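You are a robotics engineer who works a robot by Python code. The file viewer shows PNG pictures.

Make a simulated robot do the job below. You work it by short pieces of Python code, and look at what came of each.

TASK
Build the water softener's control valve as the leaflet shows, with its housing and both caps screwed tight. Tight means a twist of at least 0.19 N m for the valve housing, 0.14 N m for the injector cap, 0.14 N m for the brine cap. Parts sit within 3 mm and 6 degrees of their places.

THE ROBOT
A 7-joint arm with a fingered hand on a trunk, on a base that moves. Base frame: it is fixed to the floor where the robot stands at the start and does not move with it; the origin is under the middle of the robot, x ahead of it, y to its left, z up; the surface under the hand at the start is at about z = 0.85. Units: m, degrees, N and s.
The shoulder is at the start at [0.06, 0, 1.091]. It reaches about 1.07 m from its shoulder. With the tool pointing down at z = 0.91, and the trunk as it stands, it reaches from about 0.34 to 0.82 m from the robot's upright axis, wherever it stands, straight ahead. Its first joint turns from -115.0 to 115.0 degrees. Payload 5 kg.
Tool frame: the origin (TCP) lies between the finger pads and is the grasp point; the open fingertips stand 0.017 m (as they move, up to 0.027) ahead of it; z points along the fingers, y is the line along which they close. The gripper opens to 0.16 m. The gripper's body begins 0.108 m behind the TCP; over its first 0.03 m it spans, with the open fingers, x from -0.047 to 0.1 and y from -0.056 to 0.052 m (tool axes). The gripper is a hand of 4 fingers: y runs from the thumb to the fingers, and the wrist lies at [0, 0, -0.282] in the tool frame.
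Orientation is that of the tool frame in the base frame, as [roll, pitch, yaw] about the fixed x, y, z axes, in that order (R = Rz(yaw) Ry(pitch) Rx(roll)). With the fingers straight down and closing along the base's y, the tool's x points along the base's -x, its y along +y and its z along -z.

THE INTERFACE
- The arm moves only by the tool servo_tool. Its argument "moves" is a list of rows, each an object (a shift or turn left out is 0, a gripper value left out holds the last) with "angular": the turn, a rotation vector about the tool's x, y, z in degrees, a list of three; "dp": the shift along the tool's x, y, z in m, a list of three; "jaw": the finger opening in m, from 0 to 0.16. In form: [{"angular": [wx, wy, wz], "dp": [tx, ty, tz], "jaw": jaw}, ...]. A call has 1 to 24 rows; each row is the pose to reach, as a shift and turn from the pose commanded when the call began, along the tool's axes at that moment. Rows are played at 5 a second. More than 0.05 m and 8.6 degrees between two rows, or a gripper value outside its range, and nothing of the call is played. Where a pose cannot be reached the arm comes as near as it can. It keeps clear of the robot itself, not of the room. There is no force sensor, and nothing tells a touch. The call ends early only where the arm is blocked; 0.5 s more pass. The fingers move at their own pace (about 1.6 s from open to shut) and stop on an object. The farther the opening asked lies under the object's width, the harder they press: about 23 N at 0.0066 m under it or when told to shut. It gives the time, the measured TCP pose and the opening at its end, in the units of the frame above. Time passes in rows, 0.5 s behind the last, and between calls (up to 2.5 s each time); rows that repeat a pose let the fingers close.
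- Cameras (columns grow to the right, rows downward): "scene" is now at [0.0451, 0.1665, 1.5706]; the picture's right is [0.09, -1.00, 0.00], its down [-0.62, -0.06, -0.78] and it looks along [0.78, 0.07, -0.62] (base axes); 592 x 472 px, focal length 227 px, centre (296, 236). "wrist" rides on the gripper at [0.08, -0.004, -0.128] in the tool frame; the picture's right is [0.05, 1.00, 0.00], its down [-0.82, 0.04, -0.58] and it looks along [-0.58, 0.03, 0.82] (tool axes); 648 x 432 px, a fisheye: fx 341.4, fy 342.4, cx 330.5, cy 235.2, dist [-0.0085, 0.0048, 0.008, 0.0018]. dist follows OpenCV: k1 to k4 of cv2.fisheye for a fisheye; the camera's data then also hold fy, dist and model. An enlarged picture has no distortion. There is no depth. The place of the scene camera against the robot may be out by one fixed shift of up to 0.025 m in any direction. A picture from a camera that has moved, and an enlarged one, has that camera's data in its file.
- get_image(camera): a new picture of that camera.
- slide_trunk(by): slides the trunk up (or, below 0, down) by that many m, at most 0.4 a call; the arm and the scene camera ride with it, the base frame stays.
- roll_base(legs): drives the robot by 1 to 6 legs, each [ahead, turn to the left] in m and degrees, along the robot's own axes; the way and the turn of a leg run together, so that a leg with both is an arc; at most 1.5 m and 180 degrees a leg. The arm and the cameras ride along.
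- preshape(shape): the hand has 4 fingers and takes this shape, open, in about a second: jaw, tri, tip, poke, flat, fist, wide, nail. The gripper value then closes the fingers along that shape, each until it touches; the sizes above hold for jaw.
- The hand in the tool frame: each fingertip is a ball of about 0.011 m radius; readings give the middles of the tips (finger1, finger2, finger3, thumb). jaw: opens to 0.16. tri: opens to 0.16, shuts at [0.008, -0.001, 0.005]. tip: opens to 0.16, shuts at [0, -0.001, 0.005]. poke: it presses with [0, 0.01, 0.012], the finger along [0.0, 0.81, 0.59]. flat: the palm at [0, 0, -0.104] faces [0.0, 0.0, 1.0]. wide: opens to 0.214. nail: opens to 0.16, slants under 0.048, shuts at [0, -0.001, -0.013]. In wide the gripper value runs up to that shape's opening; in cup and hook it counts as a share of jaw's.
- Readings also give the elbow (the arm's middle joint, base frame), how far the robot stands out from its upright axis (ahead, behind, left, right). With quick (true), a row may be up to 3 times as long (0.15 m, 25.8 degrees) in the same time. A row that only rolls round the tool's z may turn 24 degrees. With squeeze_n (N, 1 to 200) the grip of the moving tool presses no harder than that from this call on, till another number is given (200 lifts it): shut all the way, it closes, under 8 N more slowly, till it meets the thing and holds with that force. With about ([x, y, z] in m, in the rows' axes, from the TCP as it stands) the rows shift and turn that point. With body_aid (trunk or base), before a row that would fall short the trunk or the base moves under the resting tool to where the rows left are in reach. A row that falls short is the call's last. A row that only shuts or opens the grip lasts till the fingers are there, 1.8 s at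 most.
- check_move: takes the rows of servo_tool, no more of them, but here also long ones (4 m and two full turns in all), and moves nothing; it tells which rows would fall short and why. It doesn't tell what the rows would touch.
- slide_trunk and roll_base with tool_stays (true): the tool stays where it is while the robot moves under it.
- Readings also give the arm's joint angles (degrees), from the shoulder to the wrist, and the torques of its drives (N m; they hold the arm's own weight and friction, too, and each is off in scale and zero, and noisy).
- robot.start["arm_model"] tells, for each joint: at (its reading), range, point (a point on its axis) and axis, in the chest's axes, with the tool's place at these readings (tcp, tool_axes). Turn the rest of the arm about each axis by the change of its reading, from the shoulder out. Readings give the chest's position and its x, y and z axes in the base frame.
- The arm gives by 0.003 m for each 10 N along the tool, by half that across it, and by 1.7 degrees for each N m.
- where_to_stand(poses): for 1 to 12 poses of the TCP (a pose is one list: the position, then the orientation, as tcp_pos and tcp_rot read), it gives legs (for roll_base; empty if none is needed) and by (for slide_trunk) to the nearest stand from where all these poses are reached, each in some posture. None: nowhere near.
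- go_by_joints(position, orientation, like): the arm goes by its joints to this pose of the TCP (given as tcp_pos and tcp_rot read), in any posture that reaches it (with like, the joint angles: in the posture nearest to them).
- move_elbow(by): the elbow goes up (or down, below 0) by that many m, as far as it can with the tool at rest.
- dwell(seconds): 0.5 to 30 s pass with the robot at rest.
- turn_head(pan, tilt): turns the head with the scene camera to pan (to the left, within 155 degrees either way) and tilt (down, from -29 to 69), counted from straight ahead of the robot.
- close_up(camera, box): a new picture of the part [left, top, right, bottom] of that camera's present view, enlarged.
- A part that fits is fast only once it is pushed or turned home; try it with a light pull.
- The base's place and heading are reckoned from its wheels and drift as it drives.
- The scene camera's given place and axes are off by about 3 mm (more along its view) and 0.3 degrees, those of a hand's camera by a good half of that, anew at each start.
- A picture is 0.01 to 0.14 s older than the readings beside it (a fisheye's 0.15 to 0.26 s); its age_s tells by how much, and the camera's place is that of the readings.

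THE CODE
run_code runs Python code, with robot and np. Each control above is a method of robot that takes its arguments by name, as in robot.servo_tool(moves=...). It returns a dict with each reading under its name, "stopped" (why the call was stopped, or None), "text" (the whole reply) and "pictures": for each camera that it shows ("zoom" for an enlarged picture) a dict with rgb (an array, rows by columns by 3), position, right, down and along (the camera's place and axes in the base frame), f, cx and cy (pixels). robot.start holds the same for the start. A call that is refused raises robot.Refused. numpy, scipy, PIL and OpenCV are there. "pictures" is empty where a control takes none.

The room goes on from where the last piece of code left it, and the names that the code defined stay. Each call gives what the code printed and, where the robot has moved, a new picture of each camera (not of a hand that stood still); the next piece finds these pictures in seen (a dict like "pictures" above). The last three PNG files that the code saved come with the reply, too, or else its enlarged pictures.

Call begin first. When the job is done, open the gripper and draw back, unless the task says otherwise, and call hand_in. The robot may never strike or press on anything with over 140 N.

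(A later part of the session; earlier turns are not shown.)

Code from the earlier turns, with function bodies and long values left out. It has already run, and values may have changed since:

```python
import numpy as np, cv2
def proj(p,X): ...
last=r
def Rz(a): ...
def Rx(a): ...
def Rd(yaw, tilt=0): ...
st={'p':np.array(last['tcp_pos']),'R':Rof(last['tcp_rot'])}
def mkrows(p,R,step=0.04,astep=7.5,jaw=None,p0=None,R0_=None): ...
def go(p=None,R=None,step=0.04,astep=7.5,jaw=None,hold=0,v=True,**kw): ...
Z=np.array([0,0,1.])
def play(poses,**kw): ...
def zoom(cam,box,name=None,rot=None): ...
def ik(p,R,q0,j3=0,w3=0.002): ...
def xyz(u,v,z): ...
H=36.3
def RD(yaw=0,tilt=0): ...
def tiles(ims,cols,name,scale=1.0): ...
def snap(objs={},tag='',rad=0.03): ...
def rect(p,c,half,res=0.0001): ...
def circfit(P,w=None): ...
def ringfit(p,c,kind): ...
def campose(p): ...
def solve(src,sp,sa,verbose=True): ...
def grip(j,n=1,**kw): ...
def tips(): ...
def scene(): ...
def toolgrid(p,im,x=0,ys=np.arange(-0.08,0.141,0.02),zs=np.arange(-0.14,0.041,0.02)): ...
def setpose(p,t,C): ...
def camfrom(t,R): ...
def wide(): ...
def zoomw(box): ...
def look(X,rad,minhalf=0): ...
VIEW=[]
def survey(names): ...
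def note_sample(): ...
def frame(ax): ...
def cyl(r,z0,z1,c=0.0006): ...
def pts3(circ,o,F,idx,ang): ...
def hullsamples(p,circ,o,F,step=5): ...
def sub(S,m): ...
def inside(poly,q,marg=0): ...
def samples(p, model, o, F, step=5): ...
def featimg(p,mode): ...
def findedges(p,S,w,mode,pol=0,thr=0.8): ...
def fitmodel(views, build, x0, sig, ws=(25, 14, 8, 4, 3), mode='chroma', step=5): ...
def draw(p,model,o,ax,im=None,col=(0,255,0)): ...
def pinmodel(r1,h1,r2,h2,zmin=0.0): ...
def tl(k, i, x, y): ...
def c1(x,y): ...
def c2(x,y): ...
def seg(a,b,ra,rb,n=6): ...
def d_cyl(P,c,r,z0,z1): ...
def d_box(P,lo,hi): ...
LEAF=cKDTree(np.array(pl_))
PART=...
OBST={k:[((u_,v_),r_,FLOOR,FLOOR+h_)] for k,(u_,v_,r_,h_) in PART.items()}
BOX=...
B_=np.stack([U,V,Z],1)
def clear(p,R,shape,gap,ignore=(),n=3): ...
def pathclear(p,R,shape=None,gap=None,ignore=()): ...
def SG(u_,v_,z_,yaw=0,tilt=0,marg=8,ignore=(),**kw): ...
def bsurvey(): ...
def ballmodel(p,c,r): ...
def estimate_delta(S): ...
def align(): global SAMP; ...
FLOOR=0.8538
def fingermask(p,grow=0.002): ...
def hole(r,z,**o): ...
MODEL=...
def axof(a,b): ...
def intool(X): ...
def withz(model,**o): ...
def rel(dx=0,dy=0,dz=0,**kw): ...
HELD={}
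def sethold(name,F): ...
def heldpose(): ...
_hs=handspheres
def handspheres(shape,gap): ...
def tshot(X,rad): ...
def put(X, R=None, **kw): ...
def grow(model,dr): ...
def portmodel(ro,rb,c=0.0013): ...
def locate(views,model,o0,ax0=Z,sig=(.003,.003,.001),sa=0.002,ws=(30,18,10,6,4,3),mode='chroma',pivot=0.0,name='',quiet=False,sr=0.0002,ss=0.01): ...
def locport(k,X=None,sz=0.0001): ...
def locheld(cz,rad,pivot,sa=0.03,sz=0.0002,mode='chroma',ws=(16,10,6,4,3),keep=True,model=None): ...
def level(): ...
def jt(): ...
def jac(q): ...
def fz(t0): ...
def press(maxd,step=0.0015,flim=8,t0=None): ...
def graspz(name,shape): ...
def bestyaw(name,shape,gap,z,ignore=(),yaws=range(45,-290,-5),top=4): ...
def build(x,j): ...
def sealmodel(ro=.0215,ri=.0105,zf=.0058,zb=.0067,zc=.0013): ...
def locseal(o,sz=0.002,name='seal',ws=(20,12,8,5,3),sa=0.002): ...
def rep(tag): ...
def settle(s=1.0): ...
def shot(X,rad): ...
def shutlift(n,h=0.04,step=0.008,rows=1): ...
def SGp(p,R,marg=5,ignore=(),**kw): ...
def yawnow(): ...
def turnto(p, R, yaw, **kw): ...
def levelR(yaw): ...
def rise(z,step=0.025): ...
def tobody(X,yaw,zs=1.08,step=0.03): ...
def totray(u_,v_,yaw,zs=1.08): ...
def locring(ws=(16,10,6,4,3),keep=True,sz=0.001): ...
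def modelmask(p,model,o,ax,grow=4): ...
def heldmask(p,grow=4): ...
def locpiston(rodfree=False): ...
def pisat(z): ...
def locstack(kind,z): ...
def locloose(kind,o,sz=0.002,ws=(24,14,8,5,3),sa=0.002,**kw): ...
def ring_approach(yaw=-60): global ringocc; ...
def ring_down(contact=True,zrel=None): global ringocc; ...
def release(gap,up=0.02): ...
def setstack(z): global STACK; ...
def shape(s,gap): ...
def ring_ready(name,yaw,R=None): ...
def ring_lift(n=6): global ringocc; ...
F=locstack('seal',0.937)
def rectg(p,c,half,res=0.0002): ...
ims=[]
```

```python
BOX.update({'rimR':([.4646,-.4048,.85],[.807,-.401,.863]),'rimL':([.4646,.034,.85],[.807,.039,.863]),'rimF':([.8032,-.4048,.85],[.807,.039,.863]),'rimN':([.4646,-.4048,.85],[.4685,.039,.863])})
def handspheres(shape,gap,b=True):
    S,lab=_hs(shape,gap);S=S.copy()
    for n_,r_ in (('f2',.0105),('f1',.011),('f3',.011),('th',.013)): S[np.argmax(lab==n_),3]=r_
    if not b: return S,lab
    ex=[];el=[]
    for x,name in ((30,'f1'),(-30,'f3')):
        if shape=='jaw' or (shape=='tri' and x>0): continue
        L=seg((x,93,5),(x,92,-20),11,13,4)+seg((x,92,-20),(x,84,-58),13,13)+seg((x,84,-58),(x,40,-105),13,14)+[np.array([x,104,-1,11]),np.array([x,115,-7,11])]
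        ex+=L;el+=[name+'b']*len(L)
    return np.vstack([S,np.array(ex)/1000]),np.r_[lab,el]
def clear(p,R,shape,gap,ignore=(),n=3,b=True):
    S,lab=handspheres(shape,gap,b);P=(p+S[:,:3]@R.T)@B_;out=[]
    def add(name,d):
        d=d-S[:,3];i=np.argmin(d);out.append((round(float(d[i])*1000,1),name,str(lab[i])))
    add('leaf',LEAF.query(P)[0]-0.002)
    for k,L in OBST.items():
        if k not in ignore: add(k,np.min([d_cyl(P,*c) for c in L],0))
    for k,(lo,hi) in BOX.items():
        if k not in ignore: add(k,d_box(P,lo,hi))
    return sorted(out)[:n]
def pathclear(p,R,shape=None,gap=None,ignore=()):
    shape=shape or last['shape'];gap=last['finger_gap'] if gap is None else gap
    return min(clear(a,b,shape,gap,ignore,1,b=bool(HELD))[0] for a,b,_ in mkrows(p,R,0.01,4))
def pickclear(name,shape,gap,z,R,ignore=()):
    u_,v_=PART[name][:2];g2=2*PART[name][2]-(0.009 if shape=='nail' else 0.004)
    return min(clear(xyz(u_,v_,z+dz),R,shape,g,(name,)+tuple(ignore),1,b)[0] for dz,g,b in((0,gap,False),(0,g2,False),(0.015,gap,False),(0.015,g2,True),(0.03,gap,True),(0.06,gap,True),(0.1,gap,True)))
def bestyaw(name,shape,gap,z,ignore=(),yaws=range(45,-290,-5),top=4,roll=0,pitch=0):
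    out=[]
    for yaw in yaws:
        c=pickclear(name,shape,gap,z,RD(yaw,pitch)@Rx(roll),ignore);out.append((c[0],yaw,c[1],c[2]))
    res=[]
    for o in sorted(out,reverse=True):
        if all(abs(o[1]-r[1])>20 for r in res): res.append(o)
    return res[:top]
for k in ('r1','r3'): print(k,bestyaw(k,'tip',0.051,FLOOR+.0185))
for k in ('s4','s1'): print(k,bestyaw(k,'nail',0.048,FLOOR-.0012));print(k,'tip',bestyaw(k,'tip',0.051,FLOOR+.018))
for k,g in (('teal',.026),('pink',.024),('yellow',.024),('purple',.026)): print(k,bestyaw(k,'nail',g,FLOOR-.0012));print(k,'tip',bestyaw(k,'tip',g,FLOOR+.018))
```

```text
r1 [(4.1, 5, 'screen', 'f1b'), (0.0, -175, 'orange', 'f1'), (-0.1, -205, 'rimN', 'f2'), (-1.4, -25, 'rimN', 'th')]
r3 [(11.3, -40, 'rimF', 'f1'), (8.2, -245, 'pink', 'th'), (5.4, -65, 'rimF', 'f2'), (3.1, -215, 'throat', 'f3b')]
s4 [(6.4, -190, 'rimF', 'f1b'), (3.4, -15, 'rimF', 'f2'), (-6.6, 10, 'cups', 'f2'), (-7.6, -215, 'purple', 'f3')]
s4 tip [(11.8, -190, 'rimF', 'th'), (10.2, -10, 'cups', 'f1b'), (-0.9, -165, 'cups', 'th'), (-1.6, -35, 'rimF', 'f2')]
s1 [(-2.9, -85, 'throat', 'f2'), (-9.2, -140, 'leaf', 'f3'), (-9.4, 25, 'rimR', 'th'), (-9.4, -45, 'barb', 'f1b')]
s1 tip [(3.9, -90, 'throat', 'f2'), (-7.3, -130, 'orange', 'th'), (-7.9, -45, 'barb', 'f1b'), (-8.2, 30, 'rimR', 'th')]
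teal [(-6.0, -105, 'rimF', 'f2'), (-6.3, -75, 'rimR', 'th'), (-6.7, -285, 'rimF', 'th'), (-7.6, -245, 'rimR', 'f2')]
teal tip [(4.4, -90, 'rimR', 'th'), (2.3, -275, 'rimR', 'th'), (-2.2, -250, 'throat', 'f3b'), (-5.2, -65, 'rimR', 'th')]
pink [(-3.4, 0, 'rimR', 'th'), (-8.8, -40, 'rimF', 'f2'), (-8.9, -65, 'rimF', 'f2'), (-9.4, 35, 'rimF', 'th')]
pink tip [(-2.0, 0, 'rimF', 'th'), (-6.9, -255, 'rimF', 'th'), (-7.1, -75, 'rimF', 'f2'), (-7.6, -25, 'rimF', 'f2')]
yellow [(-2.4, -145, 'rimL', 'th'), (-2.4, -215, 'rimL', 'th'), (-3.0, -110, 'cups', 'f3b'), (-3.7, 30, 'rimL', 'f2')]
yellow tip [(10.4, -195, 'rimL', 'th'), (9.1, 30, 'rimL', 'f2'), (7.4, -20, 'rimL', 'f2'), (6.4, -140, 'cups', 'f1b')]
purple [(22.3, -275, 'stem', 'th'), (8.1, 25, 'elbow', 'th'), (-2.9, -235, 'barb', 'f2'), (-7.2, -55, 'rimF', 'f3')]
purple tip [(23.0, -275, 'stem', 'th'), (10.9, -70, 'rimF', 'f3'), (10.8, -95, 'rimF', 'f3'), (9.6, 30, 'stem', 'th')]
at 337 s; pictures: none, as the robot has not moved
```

```python
F=ring_ready('r3',-40)
```

```text
q [7.9, 46.9, 15.1, 90.5, -29.6, 52.1, -49.5] elbow [ 0.4524 -0.3949  1.4258]
spacer o [ 747.85 -333.12  855.69] tilt [0.04 0.01] dr 0.01 s 0.000 sd [0.05 0.04 0.1  0.09 0.1 ] inl 0.97 n 378
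[(5.2, 'rimF', 'f1b'), (13.7, 'cups', 'f2'), (15.4, 'teal', 'th'), (18.0, 'stem', 'f2')]
spacer o [ 747.78 -332.98  855.41] tilt [-0.   -0.01] dr 0.01 s 0.000 sd [0.05 0.04 0.1  0.09 0.1 ] inl 0.96 n 368
[ 0.1432  0.061  20.0794]
spacer o [ 747.7  -333.03  854.89] tilt [-0.02 -0.02] dr 0.02 s 0.000 sd [0.05 0.04 0.09 0.09 0.09] inl 0.95 n 368
ready [ 0.1717 -0.025  18.0122]
gap 0.0505 [[30.0, 122.7, -11.6], [-0.3, 36.4, 6.1], [-29.8, 125.7, -14.3], [-0.6, -39.2, 4.0]]
at 350 s; pictures: scene, wrist, a.png
```

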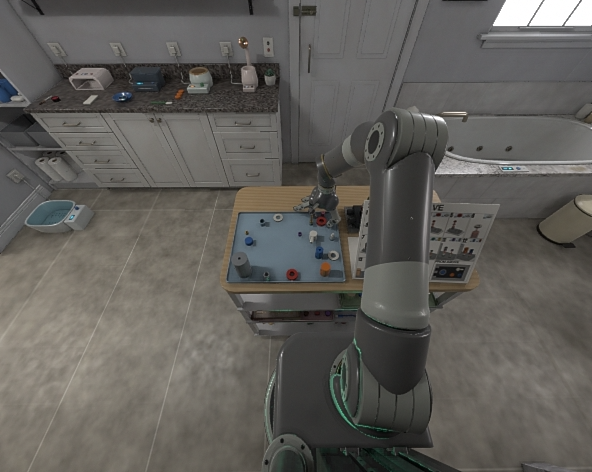

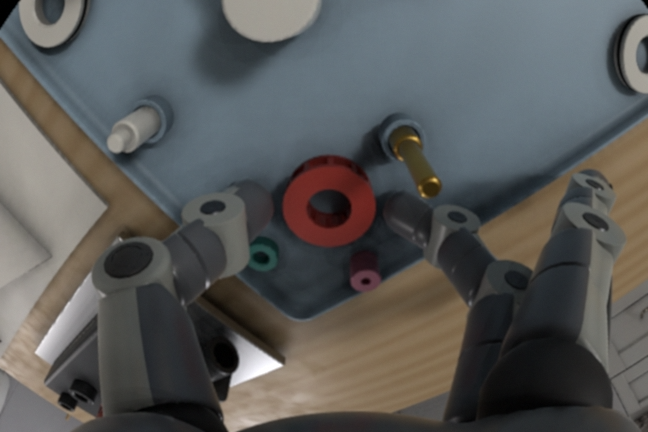

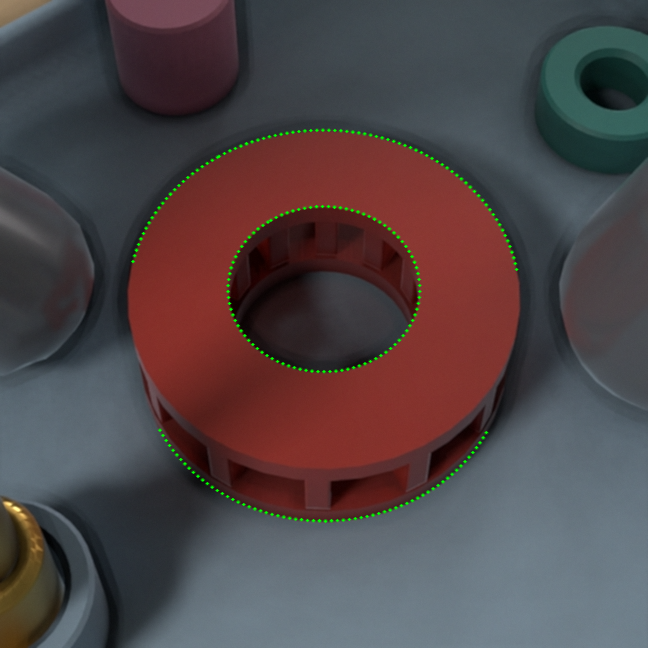

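```python
ring_lift(6)
assert last['finger_gap']>0.03 and np.abs(np.degrees(HELD['ax'][:2])).max()<8
ring_approach()
```

```text
gap 0.0378 [[30.2, 98.0, 4.0], [0.1, 28.8, 6.3], [-30.4, 100.5, 2.5], [0.2, -32.3, 5.1]]
spacer o [ 747.72 -333.23  902.99] tilt [-0.25  0.47] dr -0.01 s 0.000 sd [0.05 0.04 0.09 0.16 0.17] inl 0.97 n 350
[0.4914 0.1998] [ 0.0323 -0.1682 17.9137]
spacer o [ 764.09 -516.15 1045.4 ] tilt [ 0.82 -0.57] dr 0.00 s 0.000 sd [0.04 0.05 0.1  0.18 0.17] inl 0.96 n 348
piston o [ 764.18 -514.86  895.02] tilt [ 0.28 -1.02] dr -0.04 s -0.001 sd [0.43 0.45 0.2  0.42 0.58] inl 0.88 n 26
spacer o [ 764.73 -516.78  992.85] tilt [-0.01  0.04] dr 0.01 s -0.000 sd [0.05 0.06 0.12 0.2  0.22] inl 0.86 n 299
piston o [ 764.25 -515.01  895.02] tilt [-0.18 -0.21] dr 0.18 s 0.003 sd [0.47 0.45 0.2  0.25 0.25] inl 0.78 n 49
offset [ 0.7769 -1.405   0.    ] tilt [-0.0077  0.0354]
spacer o [ 764.11 -515.66  991.99] tilt [ 0.02 -0.01] dr 0.01 s -0.000 sd [0.05 0.06 0.12 0.2  0.21] inl 0.86 n 300
piston o [ 764.05 -514.91  895.02] tilt [-0.25 -0.26] dr 0.16 s -0.000 sd [0.43 0.42 0.2  0.23 0.24] inl 0.90 n 52
offset [ 0.4905 -0.3115  0.    ] tilt [ 0.0231 -0.0123]
at 364 s; pictures: scene, wrist, b.png, a.png
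```

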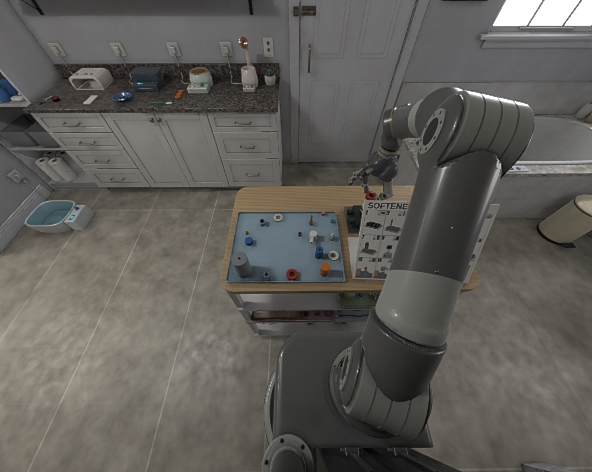

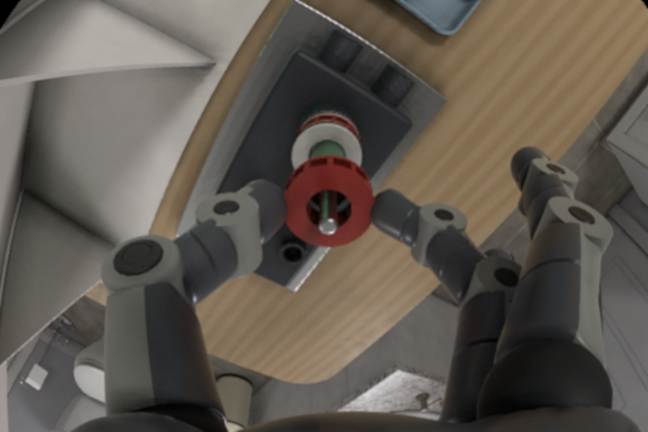

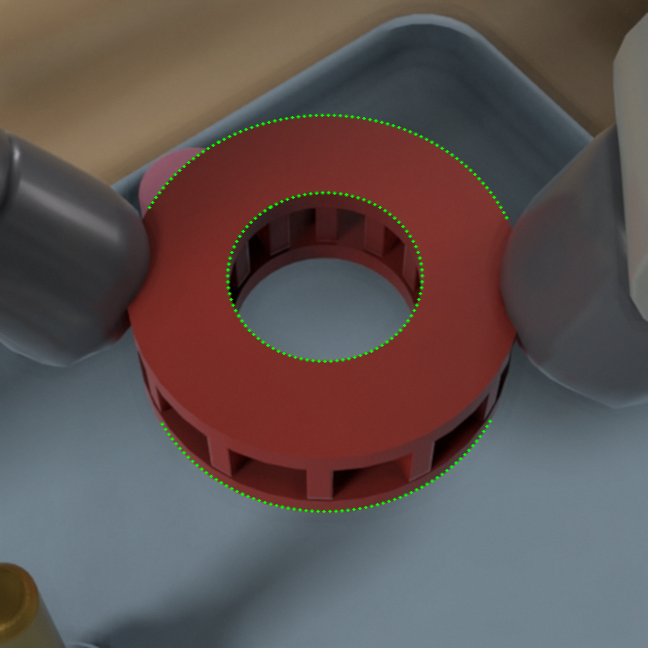

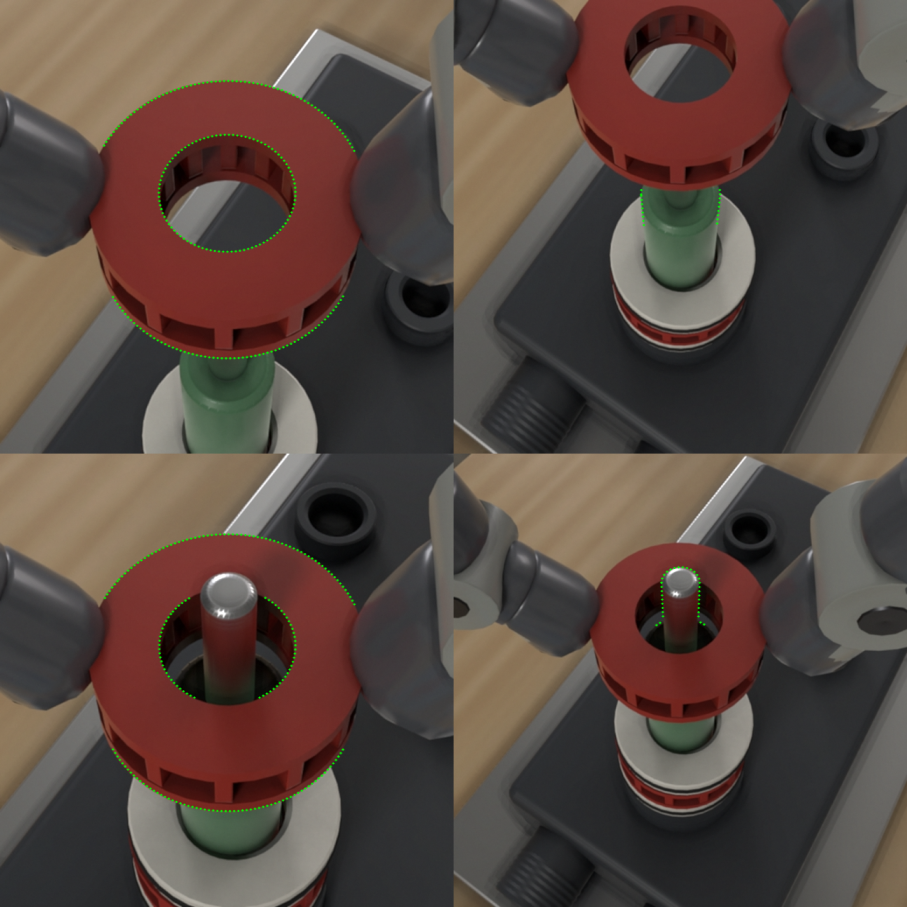

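```python
F=ring_down();release(0.054);setstack(0.959);rise(1.08)
print(bestyaw('s4','nail',0.048,FLOOR-.0012,yaws=range(-175,-205,-2)))
F=ring_ready('s4',-188)
```

```text
z 0.987 F -0.1
z 0.984 F 0.2
z 0.978 F -0.5
spacer o [ 764.25 -515.8   977.72] tilt [-0.58  0.9 ] dr 0.00 s -0.000 sd [0.05 0.06 0.12 0.37 0.38] inl 0.88 n 233
slip [-0.1932  0.0459  0.2812] [0.6895 0.5768]
F 0.7
down 1.0  zerr 0.2  F -0.4 gap 0.0378
down 2.0  zerr 0.0  F -0.6 gap 0.0378
down 3.0  zerr -0.2  F 0.8 gap 0.0379
down 4.0  zerr 0.6  F 2.9 gap 0.0379
down 5.0  zerr 2.3  F 3.4 gap 0.0379
down 6.0  zerr 2.9  F 5.8 gap 0.0387
contact z 944.7 expected 945.0
[(6.5, -191, 'rimF', 'th')]
q [-25.1, 55.9, -9.3, 74.4, -6.1, 59.3, 95.6] elbow [ 0.4553 -0.2268  1.3762]
seal o [ 771.99 -144.02  854.52] tilt [ 0.06 -0.05] dr 0.01 s -0.000 sd [0.07 0.02 0.12 0.09 0.09] inl 0.90 n 388
[(2.1, 'rimF', 'f1b'), (8.0, 'cups', 'f3'), (12.5, 'stem', 'f3'), (27.7, 'purple', 'f3')]
seal o [ 770.51 -143.69  854.96] tilt [ 0.11 -0.06] dr 0.01 s -0.000 sd [0.08 0.02 0.11 0.09 0.09] inl 0.87 n 378
[-1.5206 -0.1195 -0.4426]
seal o [ 770.89 -143.47  854.57] tilt [ 0.11 -0.06] dr 0.01 s -0.000 sd [0.07 0.02 0.11 0.09 0.09] inl 0.87 n 383
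[ 0.3521 -0.2776  0.3898]
seal o [ 770.86 -143.6   854.21] tilt [ 0.1 -0.1] dr 0.01 s -0.000 sd [0.07 0.02 0.11 0.09 0.09] inl 0.87 n 374
ready [ 0.334  -0.1412 -1.9363]
gap 0.0485 [[29.7, 124.5, -15.2], [-0.3, 33.8, -12.3], [-29.9, 126.1, -15.3], [-0.3, -35.8, -13.5]]
at 395 s; pictures: scene, wrist, a.png
```

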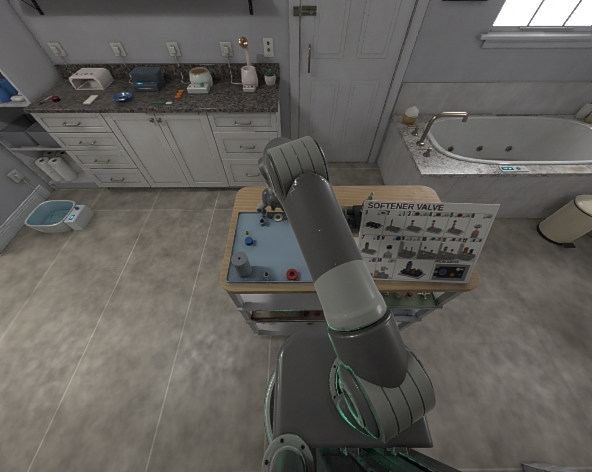

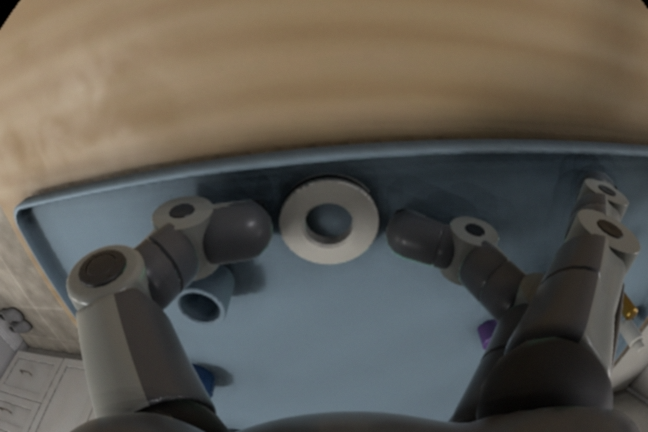

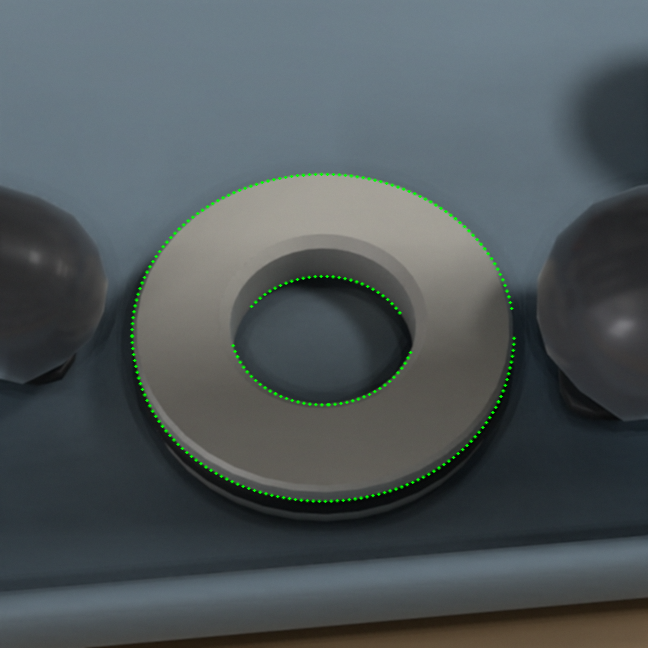

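```python
ring_lift(6)
assert last['finger_gap']>0.03 and np.abs(np.degrees(HELD['ax'][:2])).max()<12
ring_approach()
```

```text
gap 0.0104 [[30.5, 123.4, -12.6], [0.2, 13.1, -11.4], [-29.9, 126.1, -15.3], [0.0, -19.9, -12.5]]
seal o [ 769.29 -144.25  904.09] tilt [-3.77 -0.84] dr -0.00 s -0.000 sd [0.72 0.49 1.52 2.4  2.39] inl 0.50 n 34
[-3.611  1.352] [-1.1285  0.7157 -3.8206]
Traceback (most recent call last):
  File "code81", line 3, in <module>
    assert last['finger_gap']>0.03 and np.abs(np.degrees(HELD['ax'][:2])).max()<12
           ^^^^^^^^^^^^^^^^^^^^^^^^^^^^^^^^^^^^^^^^^^^^^^^^^^^^^^^^^^^^^^^^^^^^^^^
AssertionError
at 398 s; pictures: scene, wrist, b.png
```

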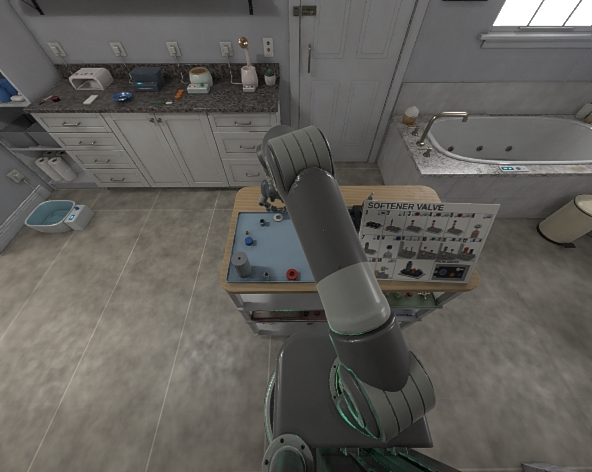

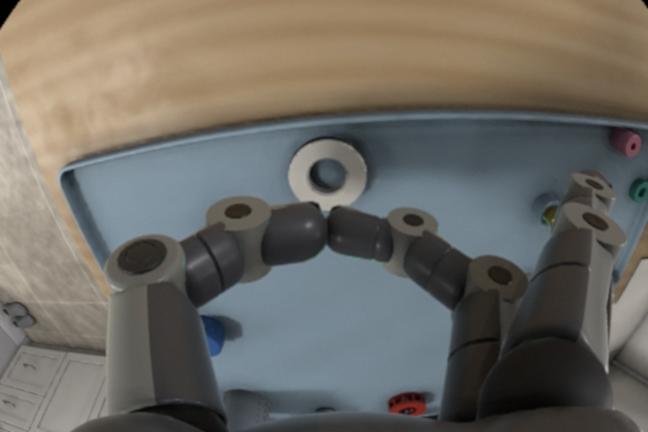

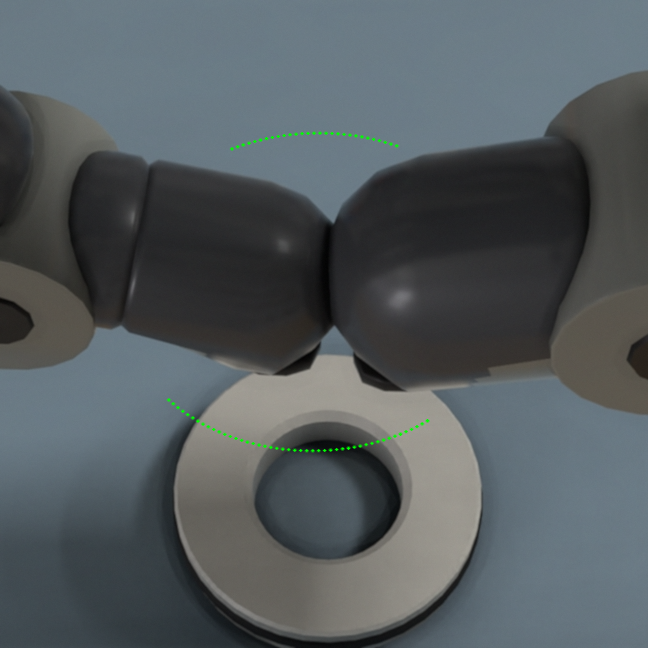

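```python
HELD.clear();grip(0.048,2)
OBST['s4']=[(PART['s4'][:2],.0214,FLOOR,FLOOR+.008)]
F=locloose('seal',xyz(.771,-.1436,FLOOR+.0007),ws=(40,24,14,8,5,3))
def ring_fine(name,o,zt,kind='seal',dz=0.0003):
    go(o+(zt+0.002)*Z,step=0.007,v=False)
    for it in range(3):
        F=locloose(kind,o);o=F['o'];e=intool(o);print(e*1000)
        if abs(e[0])<0.0005 and abs(e[1])<0.0009: break
        go([o[0],o[1],o[2]+zt+0.002],v=False)
    t0=jt()
    go([st['p'][0],st['p'][1],o[2]+zt-dz],v=False,hold=2)
    F=locloose(kind,o);print('ready',intool(F['o'])*1000,'F',fz(t0));tips();tiles(F['vis'],1,'a.png');sethold(kind,F);HELD['part']=name
    return F
F=ring_fine('s4',F['o'],-0.002,dz=0.002)
```

```text
seal o [ 771.16 -142.9   854.71] tilt [ 0.03 -0.04] dr 0.01 s -0.000 sd [0.07 0.02 0.13 0.1  0.1 ] inl 0.89 n 397
seal o [ 771.06 -144.18  854.6 ] tilt [ 0.1  -0.07] dr 0.01 s -0.000 sd [0.08 0.02 0.11 0.09 0.09] inl 0.88 n 372
[0.0795 1.2756 0.1102]
seal o [ 770.89 -143.6   855.66] tilt [ 0.11 -0.07] dr 0.01 s -0.000 sd [0.07 0.02 0.11 0.09 0.09] inl 0.89 n 386
[-0.2497 -0.5492 -1.0657]
seal o [ 770.74 -143.61  853.48] tilt [ 0.11 -0.1 ] dr 0.01 s -0.000 sd [0.08 0.02 0.11 0.09 0.09] inl 0.87 n 376
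ready [-0.4038 -0.5159 -1.8151] F 2.444507321737546
gap 0.0485 [[29.8, 123.5, -12.1], [0.4, 33.6, -11.7], [-30.3, 124.8, -14.7], [0.2, -36.5, -14.3]]
at 406 s; pictures: scene, wrist, a.png
```

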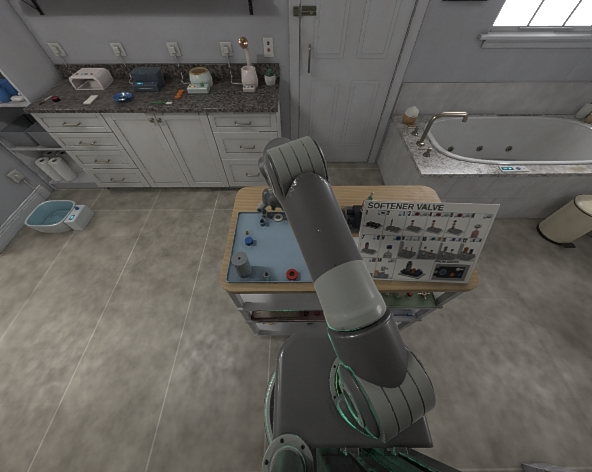

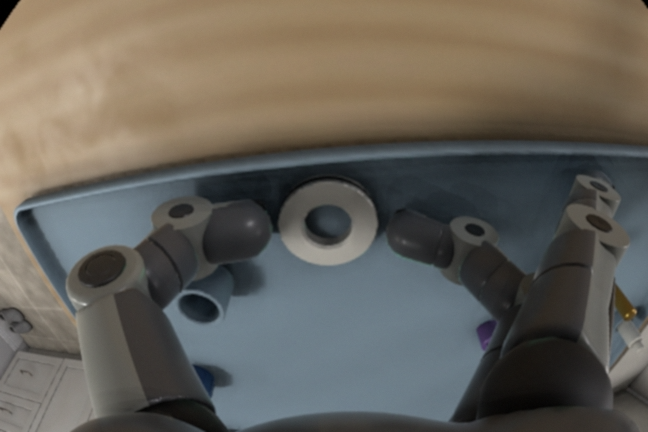

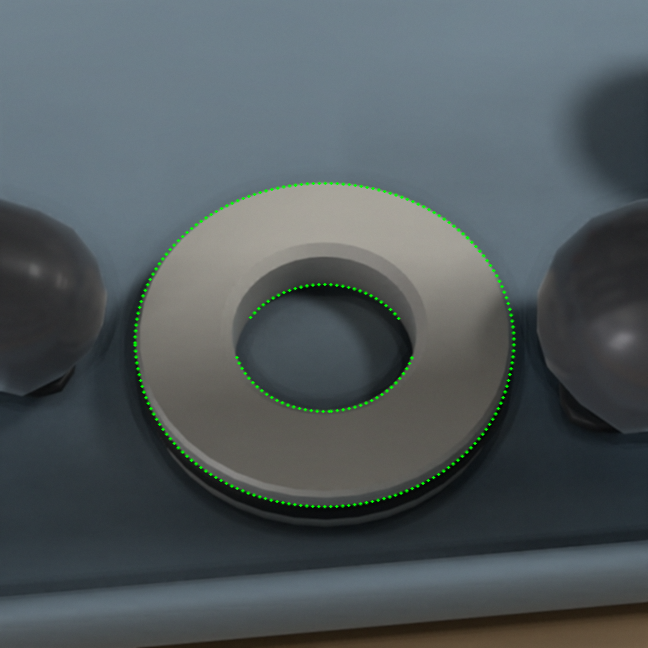

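```python
def shutlift(n,h=0.048,rows=3):
    p0=st['p'].copy();zs=[0.004,0.008,0.014]+list(np.arange(0.022,h+0.004,0.008))
    return play([(p0,st['R'],0.0)]*rows+[(p0+z*Z,st['R'],0.0) for z in zs],squeeze_n=n)
ring_lift(8)
```

```text
gap 0.0335 [[30.5, 98.3, 4.8], [0.9, 27.2, -11.6], [-29.9, 94.5, 5.1], [-0.3, -30.1, -12.5]]
seal o [ 771.11 -143.84  897.31] tilt [-1.3   7.55] dr 0.01 s 0.000 sd [0.14 0.03 0.24 0.21 0.15] inl 0.95 n 300
[-2.313  -7.2277] [ 0.0004 -0.3396  0.3511]
at 410 s; pictures: scene, wrist, b.png
```

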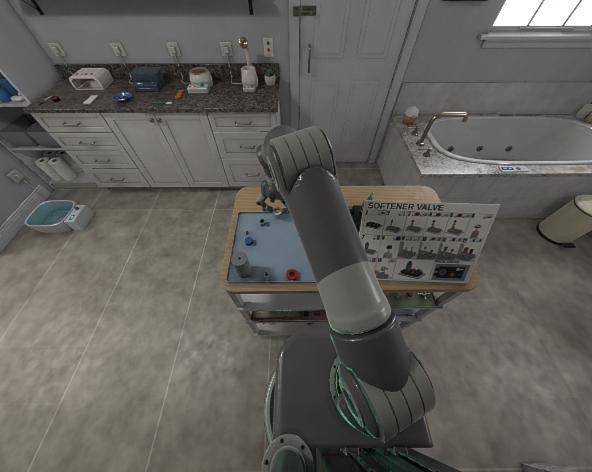

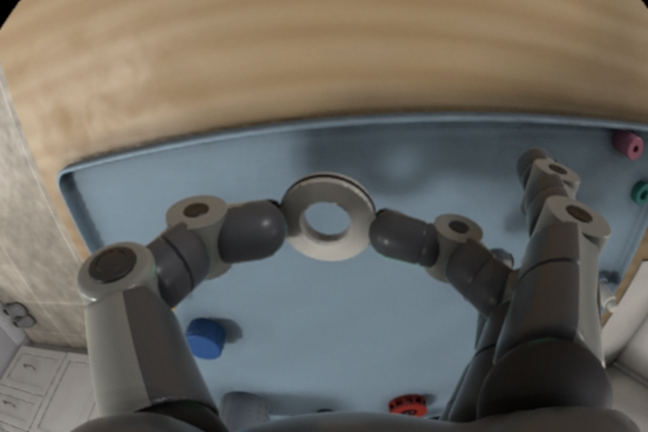

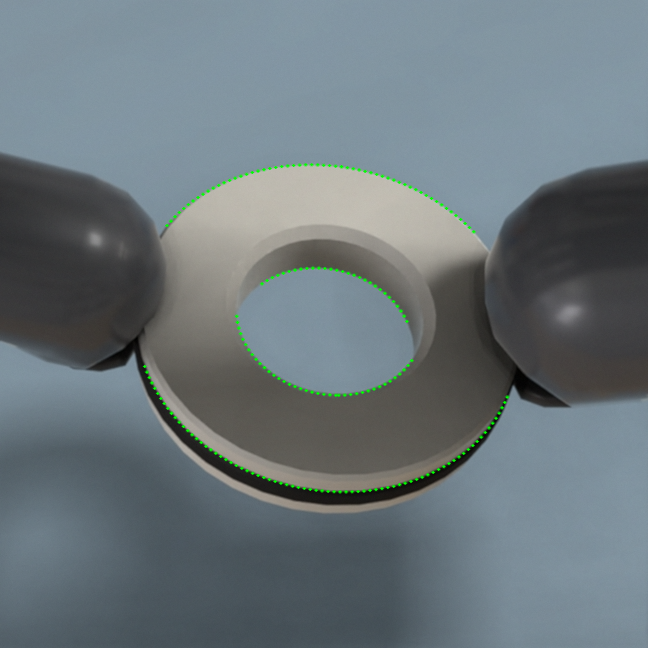

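```python
ring_approach()
```

```text
seal o [ 763.8  -515.31 1044.39] tilt [2.32 1.46] dr 0.01 s -0.000 sd [0.06 0.14 0.22 0.18 0.19] inl 0.78 n 297
piston o [ 764.   -514.87  895.03] tilt [-0.11 -1.16] dr 0.03 s 0.001 sd [0.46 0.47 0.2  0.34 0.39] inl 1.00 n 29
seal o [ 763.7  -517.04  993.04] tilt [-0.67  0.05] dr 0.01 s -0.000 sd [0.06 0.13 0.2  0.19 0.2 ] inl 0.85 n 239
piston o [ 764.11 -514.66  895.02] tilt [ 0.36 -0.89] dr 0.06 s -0.001 sd [0.46 0.42 0.2  0.26 0.25] inl 0.64 n 56
offset [-1.0293 -0.8575  0.    ] tilt [-0.6652  0.0505]
seal o [ 764.48 -516.43  991.85] tilt [ 0.05 -0.01] dr 0.01 s -0.000 sd [0.06 0.13 0.21 0.19 0.21] inl 0.82 n 242
piston o [ 764.36 -514.61  895.04] tilt [ 0.2  -1.18] dr 0.11 s 0.002 sd [0.44 0.43 0.2  0.25 0.25] inl 0.89 n 53
offset [-0.2195  0.1792  0.    ] tilt [ 0.0457 -0.0083]
at 425 s; pictures: scene, wrist, a.png
```

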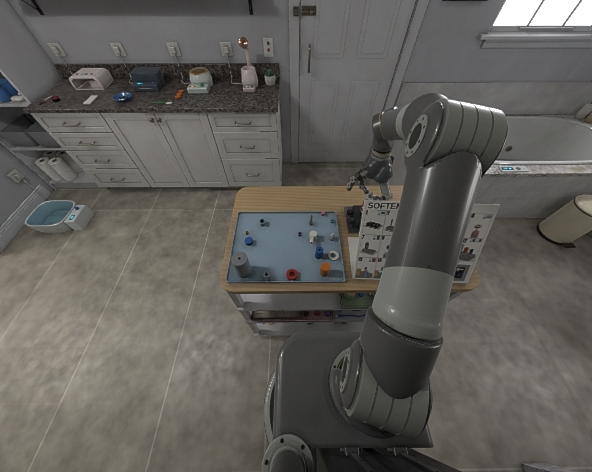

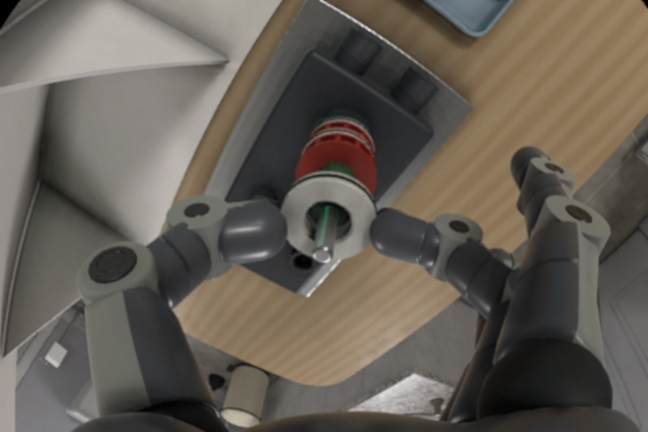

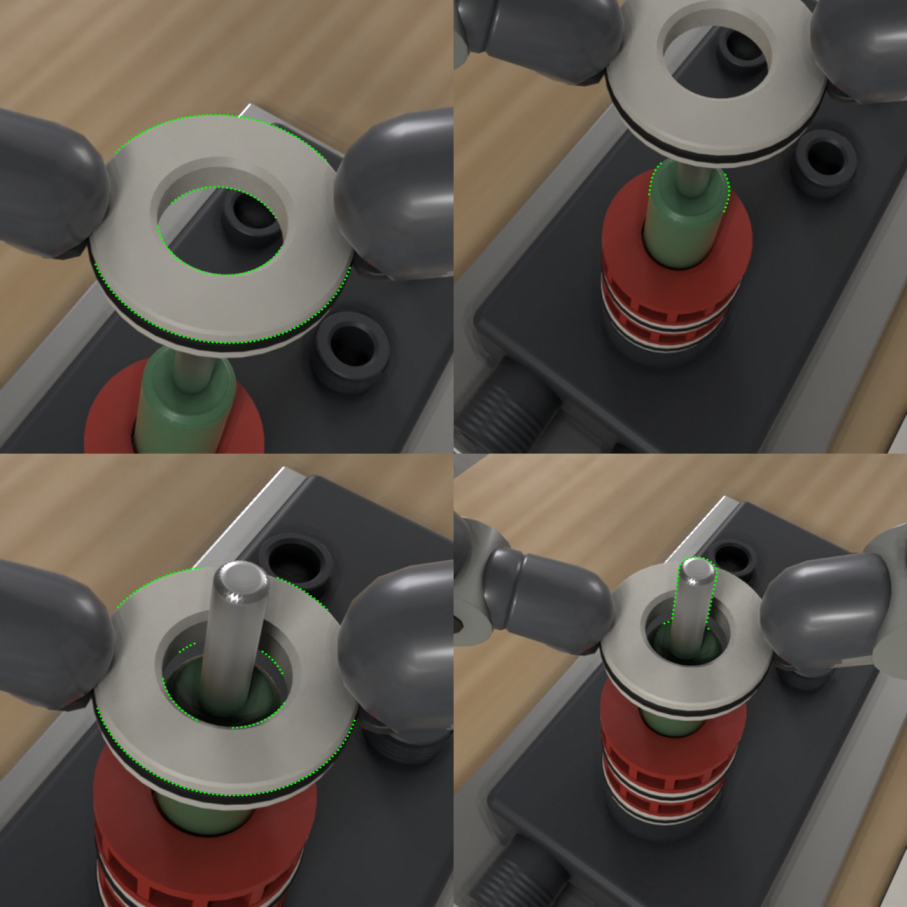

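```python
F=ring_down();release(0.048,0.03);setstack(0.967)
F=locstack('seal',0.959);tiles(F['vis'],1,'c.png')
rise(1.08)
print(bestyaw('r1','tip',0.051,FLOOR+.0185,yaws=range(-2,16,1)))
print(ik(Rz(-H)@(xyz(*PART['r1'][:2],0.872)-np.array(last['chest position'])),Rd(7),np.array([-20,15,0,130,-10,40,-90.])))
```

```text
z 0.987 F -0.1
z 0.984 F -0.3
z 0.978 F -0.7
seal o [ 764.47 -516.45  977.97] tilt [0.03 0.12] dr -0.00 s -0.000 sd [0.06 0.13 0.21 0.2  0.21] inl 0.98 n 179
slip [-0.0104 -0.0177  0.0292] [-1.7485 -4.9695]
F 0.1
down 1.0  zerr -0.5  F 0.2 gap 0.0326
down 2.0  zerr 0.3  F -0.3 gap 0.0326
down 3.0  zerr 1.0  F 2.6 gap 0.0332
down 4.0  zerr 2.0  F 2.6 gap 0.0332
down 5.0  zerr 1.5  F 4.4 gap 0.0334
contact z 959.3 expected 959.0
seal o [ 763.92 -515.59  960.89] tilt [-0.37  0.71] dr -0.00 s 0.000 sd [0.06 0.11 0.18 0.24 0.27] inl 0.88 n 248
[(7.3, 7, 'screen', 'f1b')]
(array([-24.2392,  28.6371,   0.    , 132.2596,  -5.5739,  22.0976, -78.3418]), np.float64(3.2394115857900625e-12))
at 438 s; pictures: scene, wrist, c.png
```

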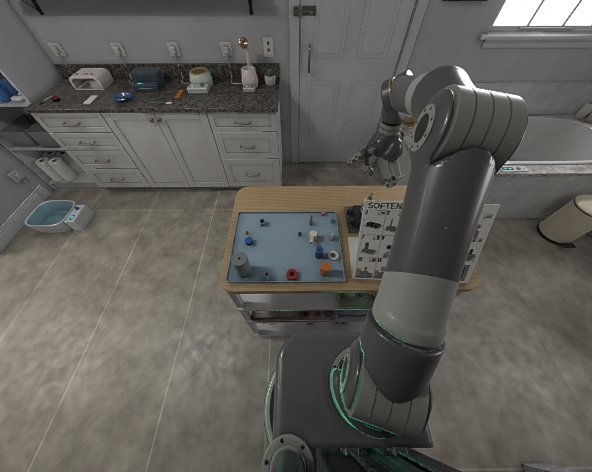

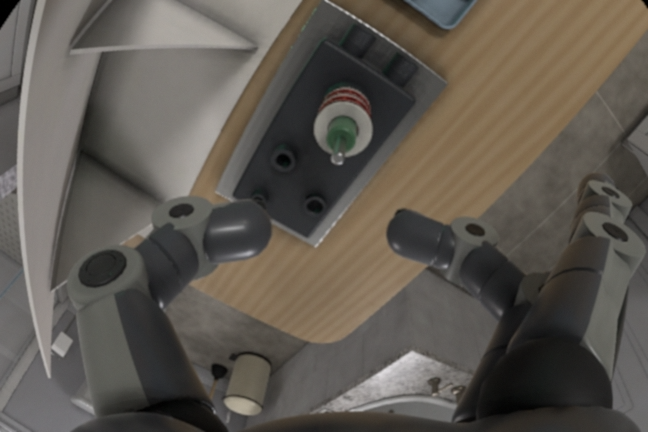

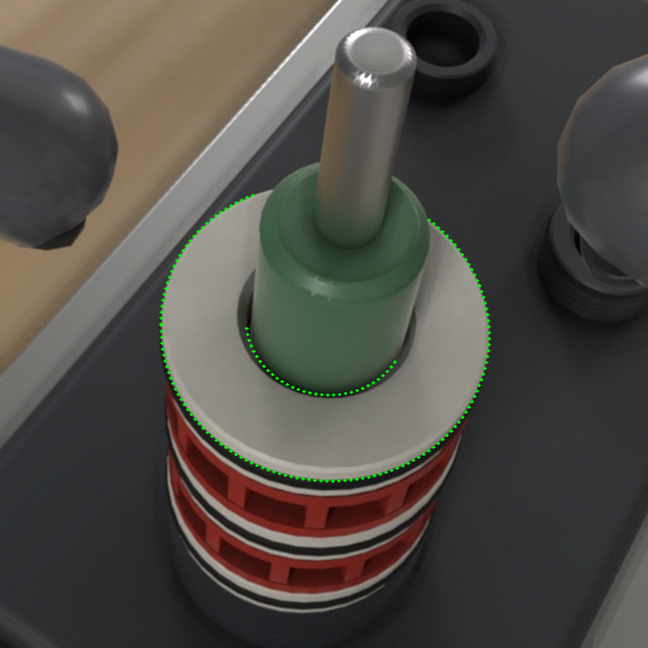

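```python
F=ring_ready('r1',7)
S=scene();c=proj(S,xyz(*PART['screen'][:2],0.88))[0]+[8,0]
tiles([zoom('scene',[c[0]-35,c[1]-30,c[0]+35,c[1]+26])['rgb']],1,'b.png')
```

```text
q [-3.6, 27.1, 22.4, 132.6, -32.7, 28.1, -56.5] elbow [ 0.3497 -0.3371  1.5182]
spacer o [ 496.1  -206.29  851.75] tilt [-0.03  0.01] dr -0.00 s 0.000 sd [0.08 0.03 0.14 0.11 0.11] inl 0.59 n 360
[(-1.3, 'rimN', 'f1b'), (4.3, 'screen', 'f1b'), (13.5, 'housing', 'f3'), (23.2, 'orange', 'th')]
spacer o [ 494.66 -206.52  853.35] tilt [0.27 0.02] dr 0.00 s -0.000 sd [0.06 0.03 0.09 0.09 0.1 ] inl 0.97 n 372
[ 1.4614 -0.0507 18.2031]
spacer o [ 494.17 -206.72  854.44] tilt [ 0.27 -0.  ] dr 0.00 s -0.000 sd [0.06 0.03 0.09 0.09 0.1 ] inl 0.97 n 370
[ 0.5084 -0.1478 18.7124]
spacer o [ 493.67 -206.03  854.61] tilt [ 0.25 -0.01] dr 0.00 s -0.000 sd [0.06 0.03 0.09 0.09 0.1 ] inl 0.96 n 367
[ 0.4098  0.7509 19.6316]
spacer o [ 494.13 -206.22  854.36] tilt [ 0.26 -0.  ] dr 0.00 s -0.000 sd [0.06 0.03 0.09 0.09 0.1 ] inl 0.96 n 367
ready [-0.0232  0.5037 17.7474]
gap 0.052 [[30.0, 121.9, -12.2], [0.1, 35.4, 5.9], [-30.1, 122.6, -12.6], [-0.3, -37.5, 4.3]]
at 455 s; pictures: scene, wrist, a.png, b.png
```

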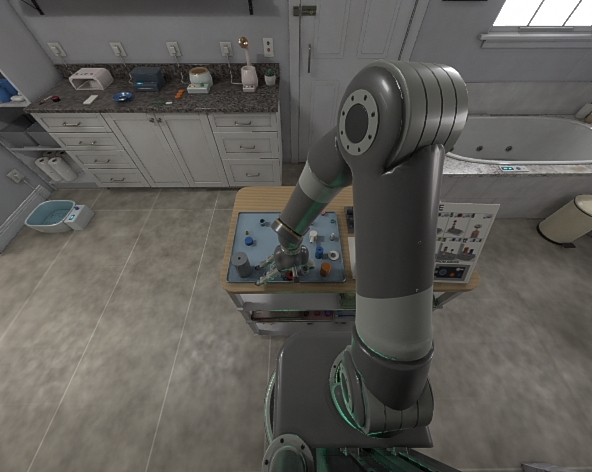

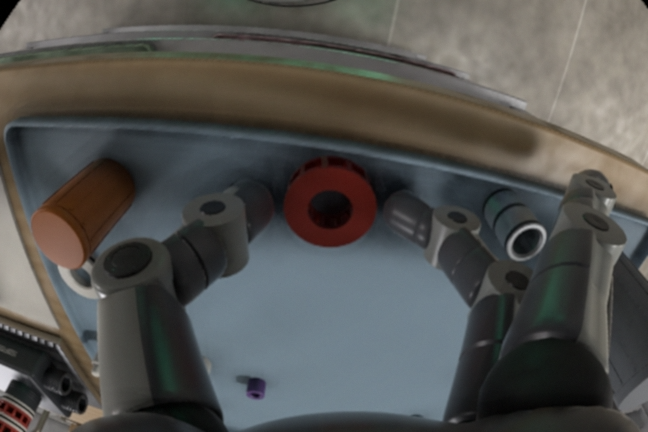

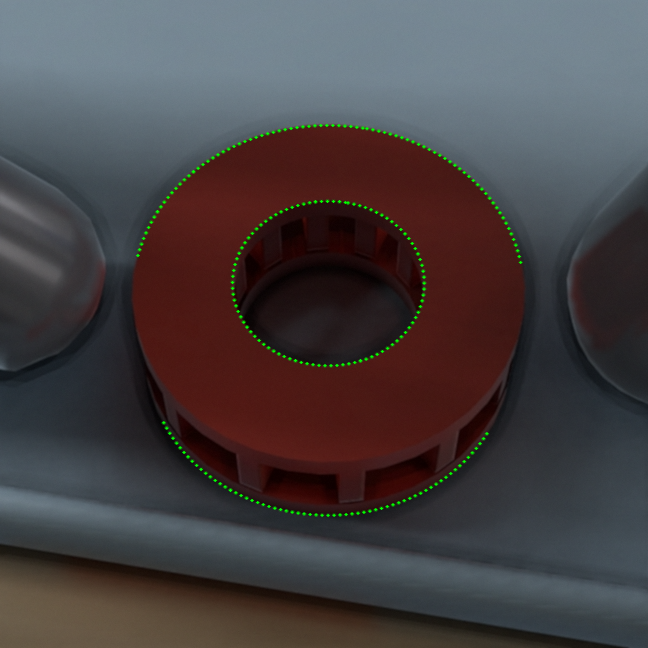

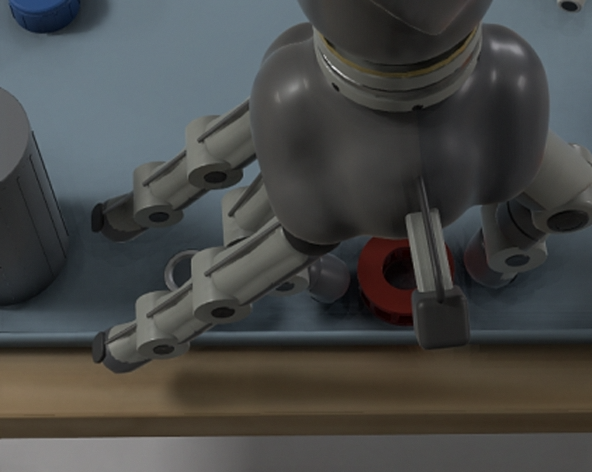

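```python
def shutlift(n,h=0.048,rows=None):
    p0=st['p'].copy();nail=last['shape']=='nail'
    rows=rows or (3 if nail else 2)
    zs=([0.004,0.008,0.014] if nail else [0.006,0.014])+list(np.arange(0.022,h+0.004,0.008))
    return play([(p0,st['R'],0.0)]*rows+[(p0+z*Z,st['R'],0.0) for z in zs],squeeze_n=n)
ring_lift(6)
assert last['finger_gap']>0.03 and np.abs(np.degrees(HELD['ax'][:2])).max()<8
ring_approach()
```

```text
gap 0.038 [[30.8, 99.0, 2.7], [-0.7, 30.1, 5.9], [-29.8, 107.0, -0.5], [0.1, -30.8, 3.5]]
spacer o [ 494.3  -206.1   899.88] tilt [-0.07  0.5 ] dr -0.02 s 0.000 sd [0.07 0.03 0.11 0.15 0.21] inl 0.94 n 346
[0.0076 0.5055] [-0.2004  0.6043 18.2309]
spacer o [ 764.48 -517.65 1045.73] tilt [-0.22 -0.66] dr 0.00 s 0.000 sd [0.04 0.05 0.1  0.17 0.17] inl 0.96 n 349
piston o [ 764.37 -514.63  895.03] tilt [ 0.17 -0.9 ] dr -0.13 s -0.003 sd [0.48 0.48 0.2  0.38 0.43] inl 1.00 n 15
spacer o [ 764.76 -516.29  992.78] tilt [-0.16 -0.04] dr 0.01 s -0.000 sd [0.05 0.06 0.12 0.23 0.24] inl 0.78 n 297
piston o [ 764.4  -514.69  895.02] tilt [-0.32 -0.61] dr 0.04 s 0.001 sd [0.45 0.47 0.2  0.24 0.26] inl 0.80 n 50
offset [ 0.8998 -0.548   0.    ] tilt [-0.1632 -0.0376]
spacer o [ 764.   -515.84  992.06] tilt [0.07 0.  ] dr 0.01 s -0.000 sd [0.05 0.06 0.12 0.22 0.23] inl 0.88 n 297
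piston o [ 764.32 -514.74  895.03] tilt [-0.12 -0.46] dr 0.15 s 0.002 sd [0.46 0.44 0.2  0.25 0.24] inl 0.90 n 50
offset [-0.1188 -0.3317  0.    ] tilt [0.0652 0.0012]
at 472 s; pictures: scene, wrist, b.png, a.png
```

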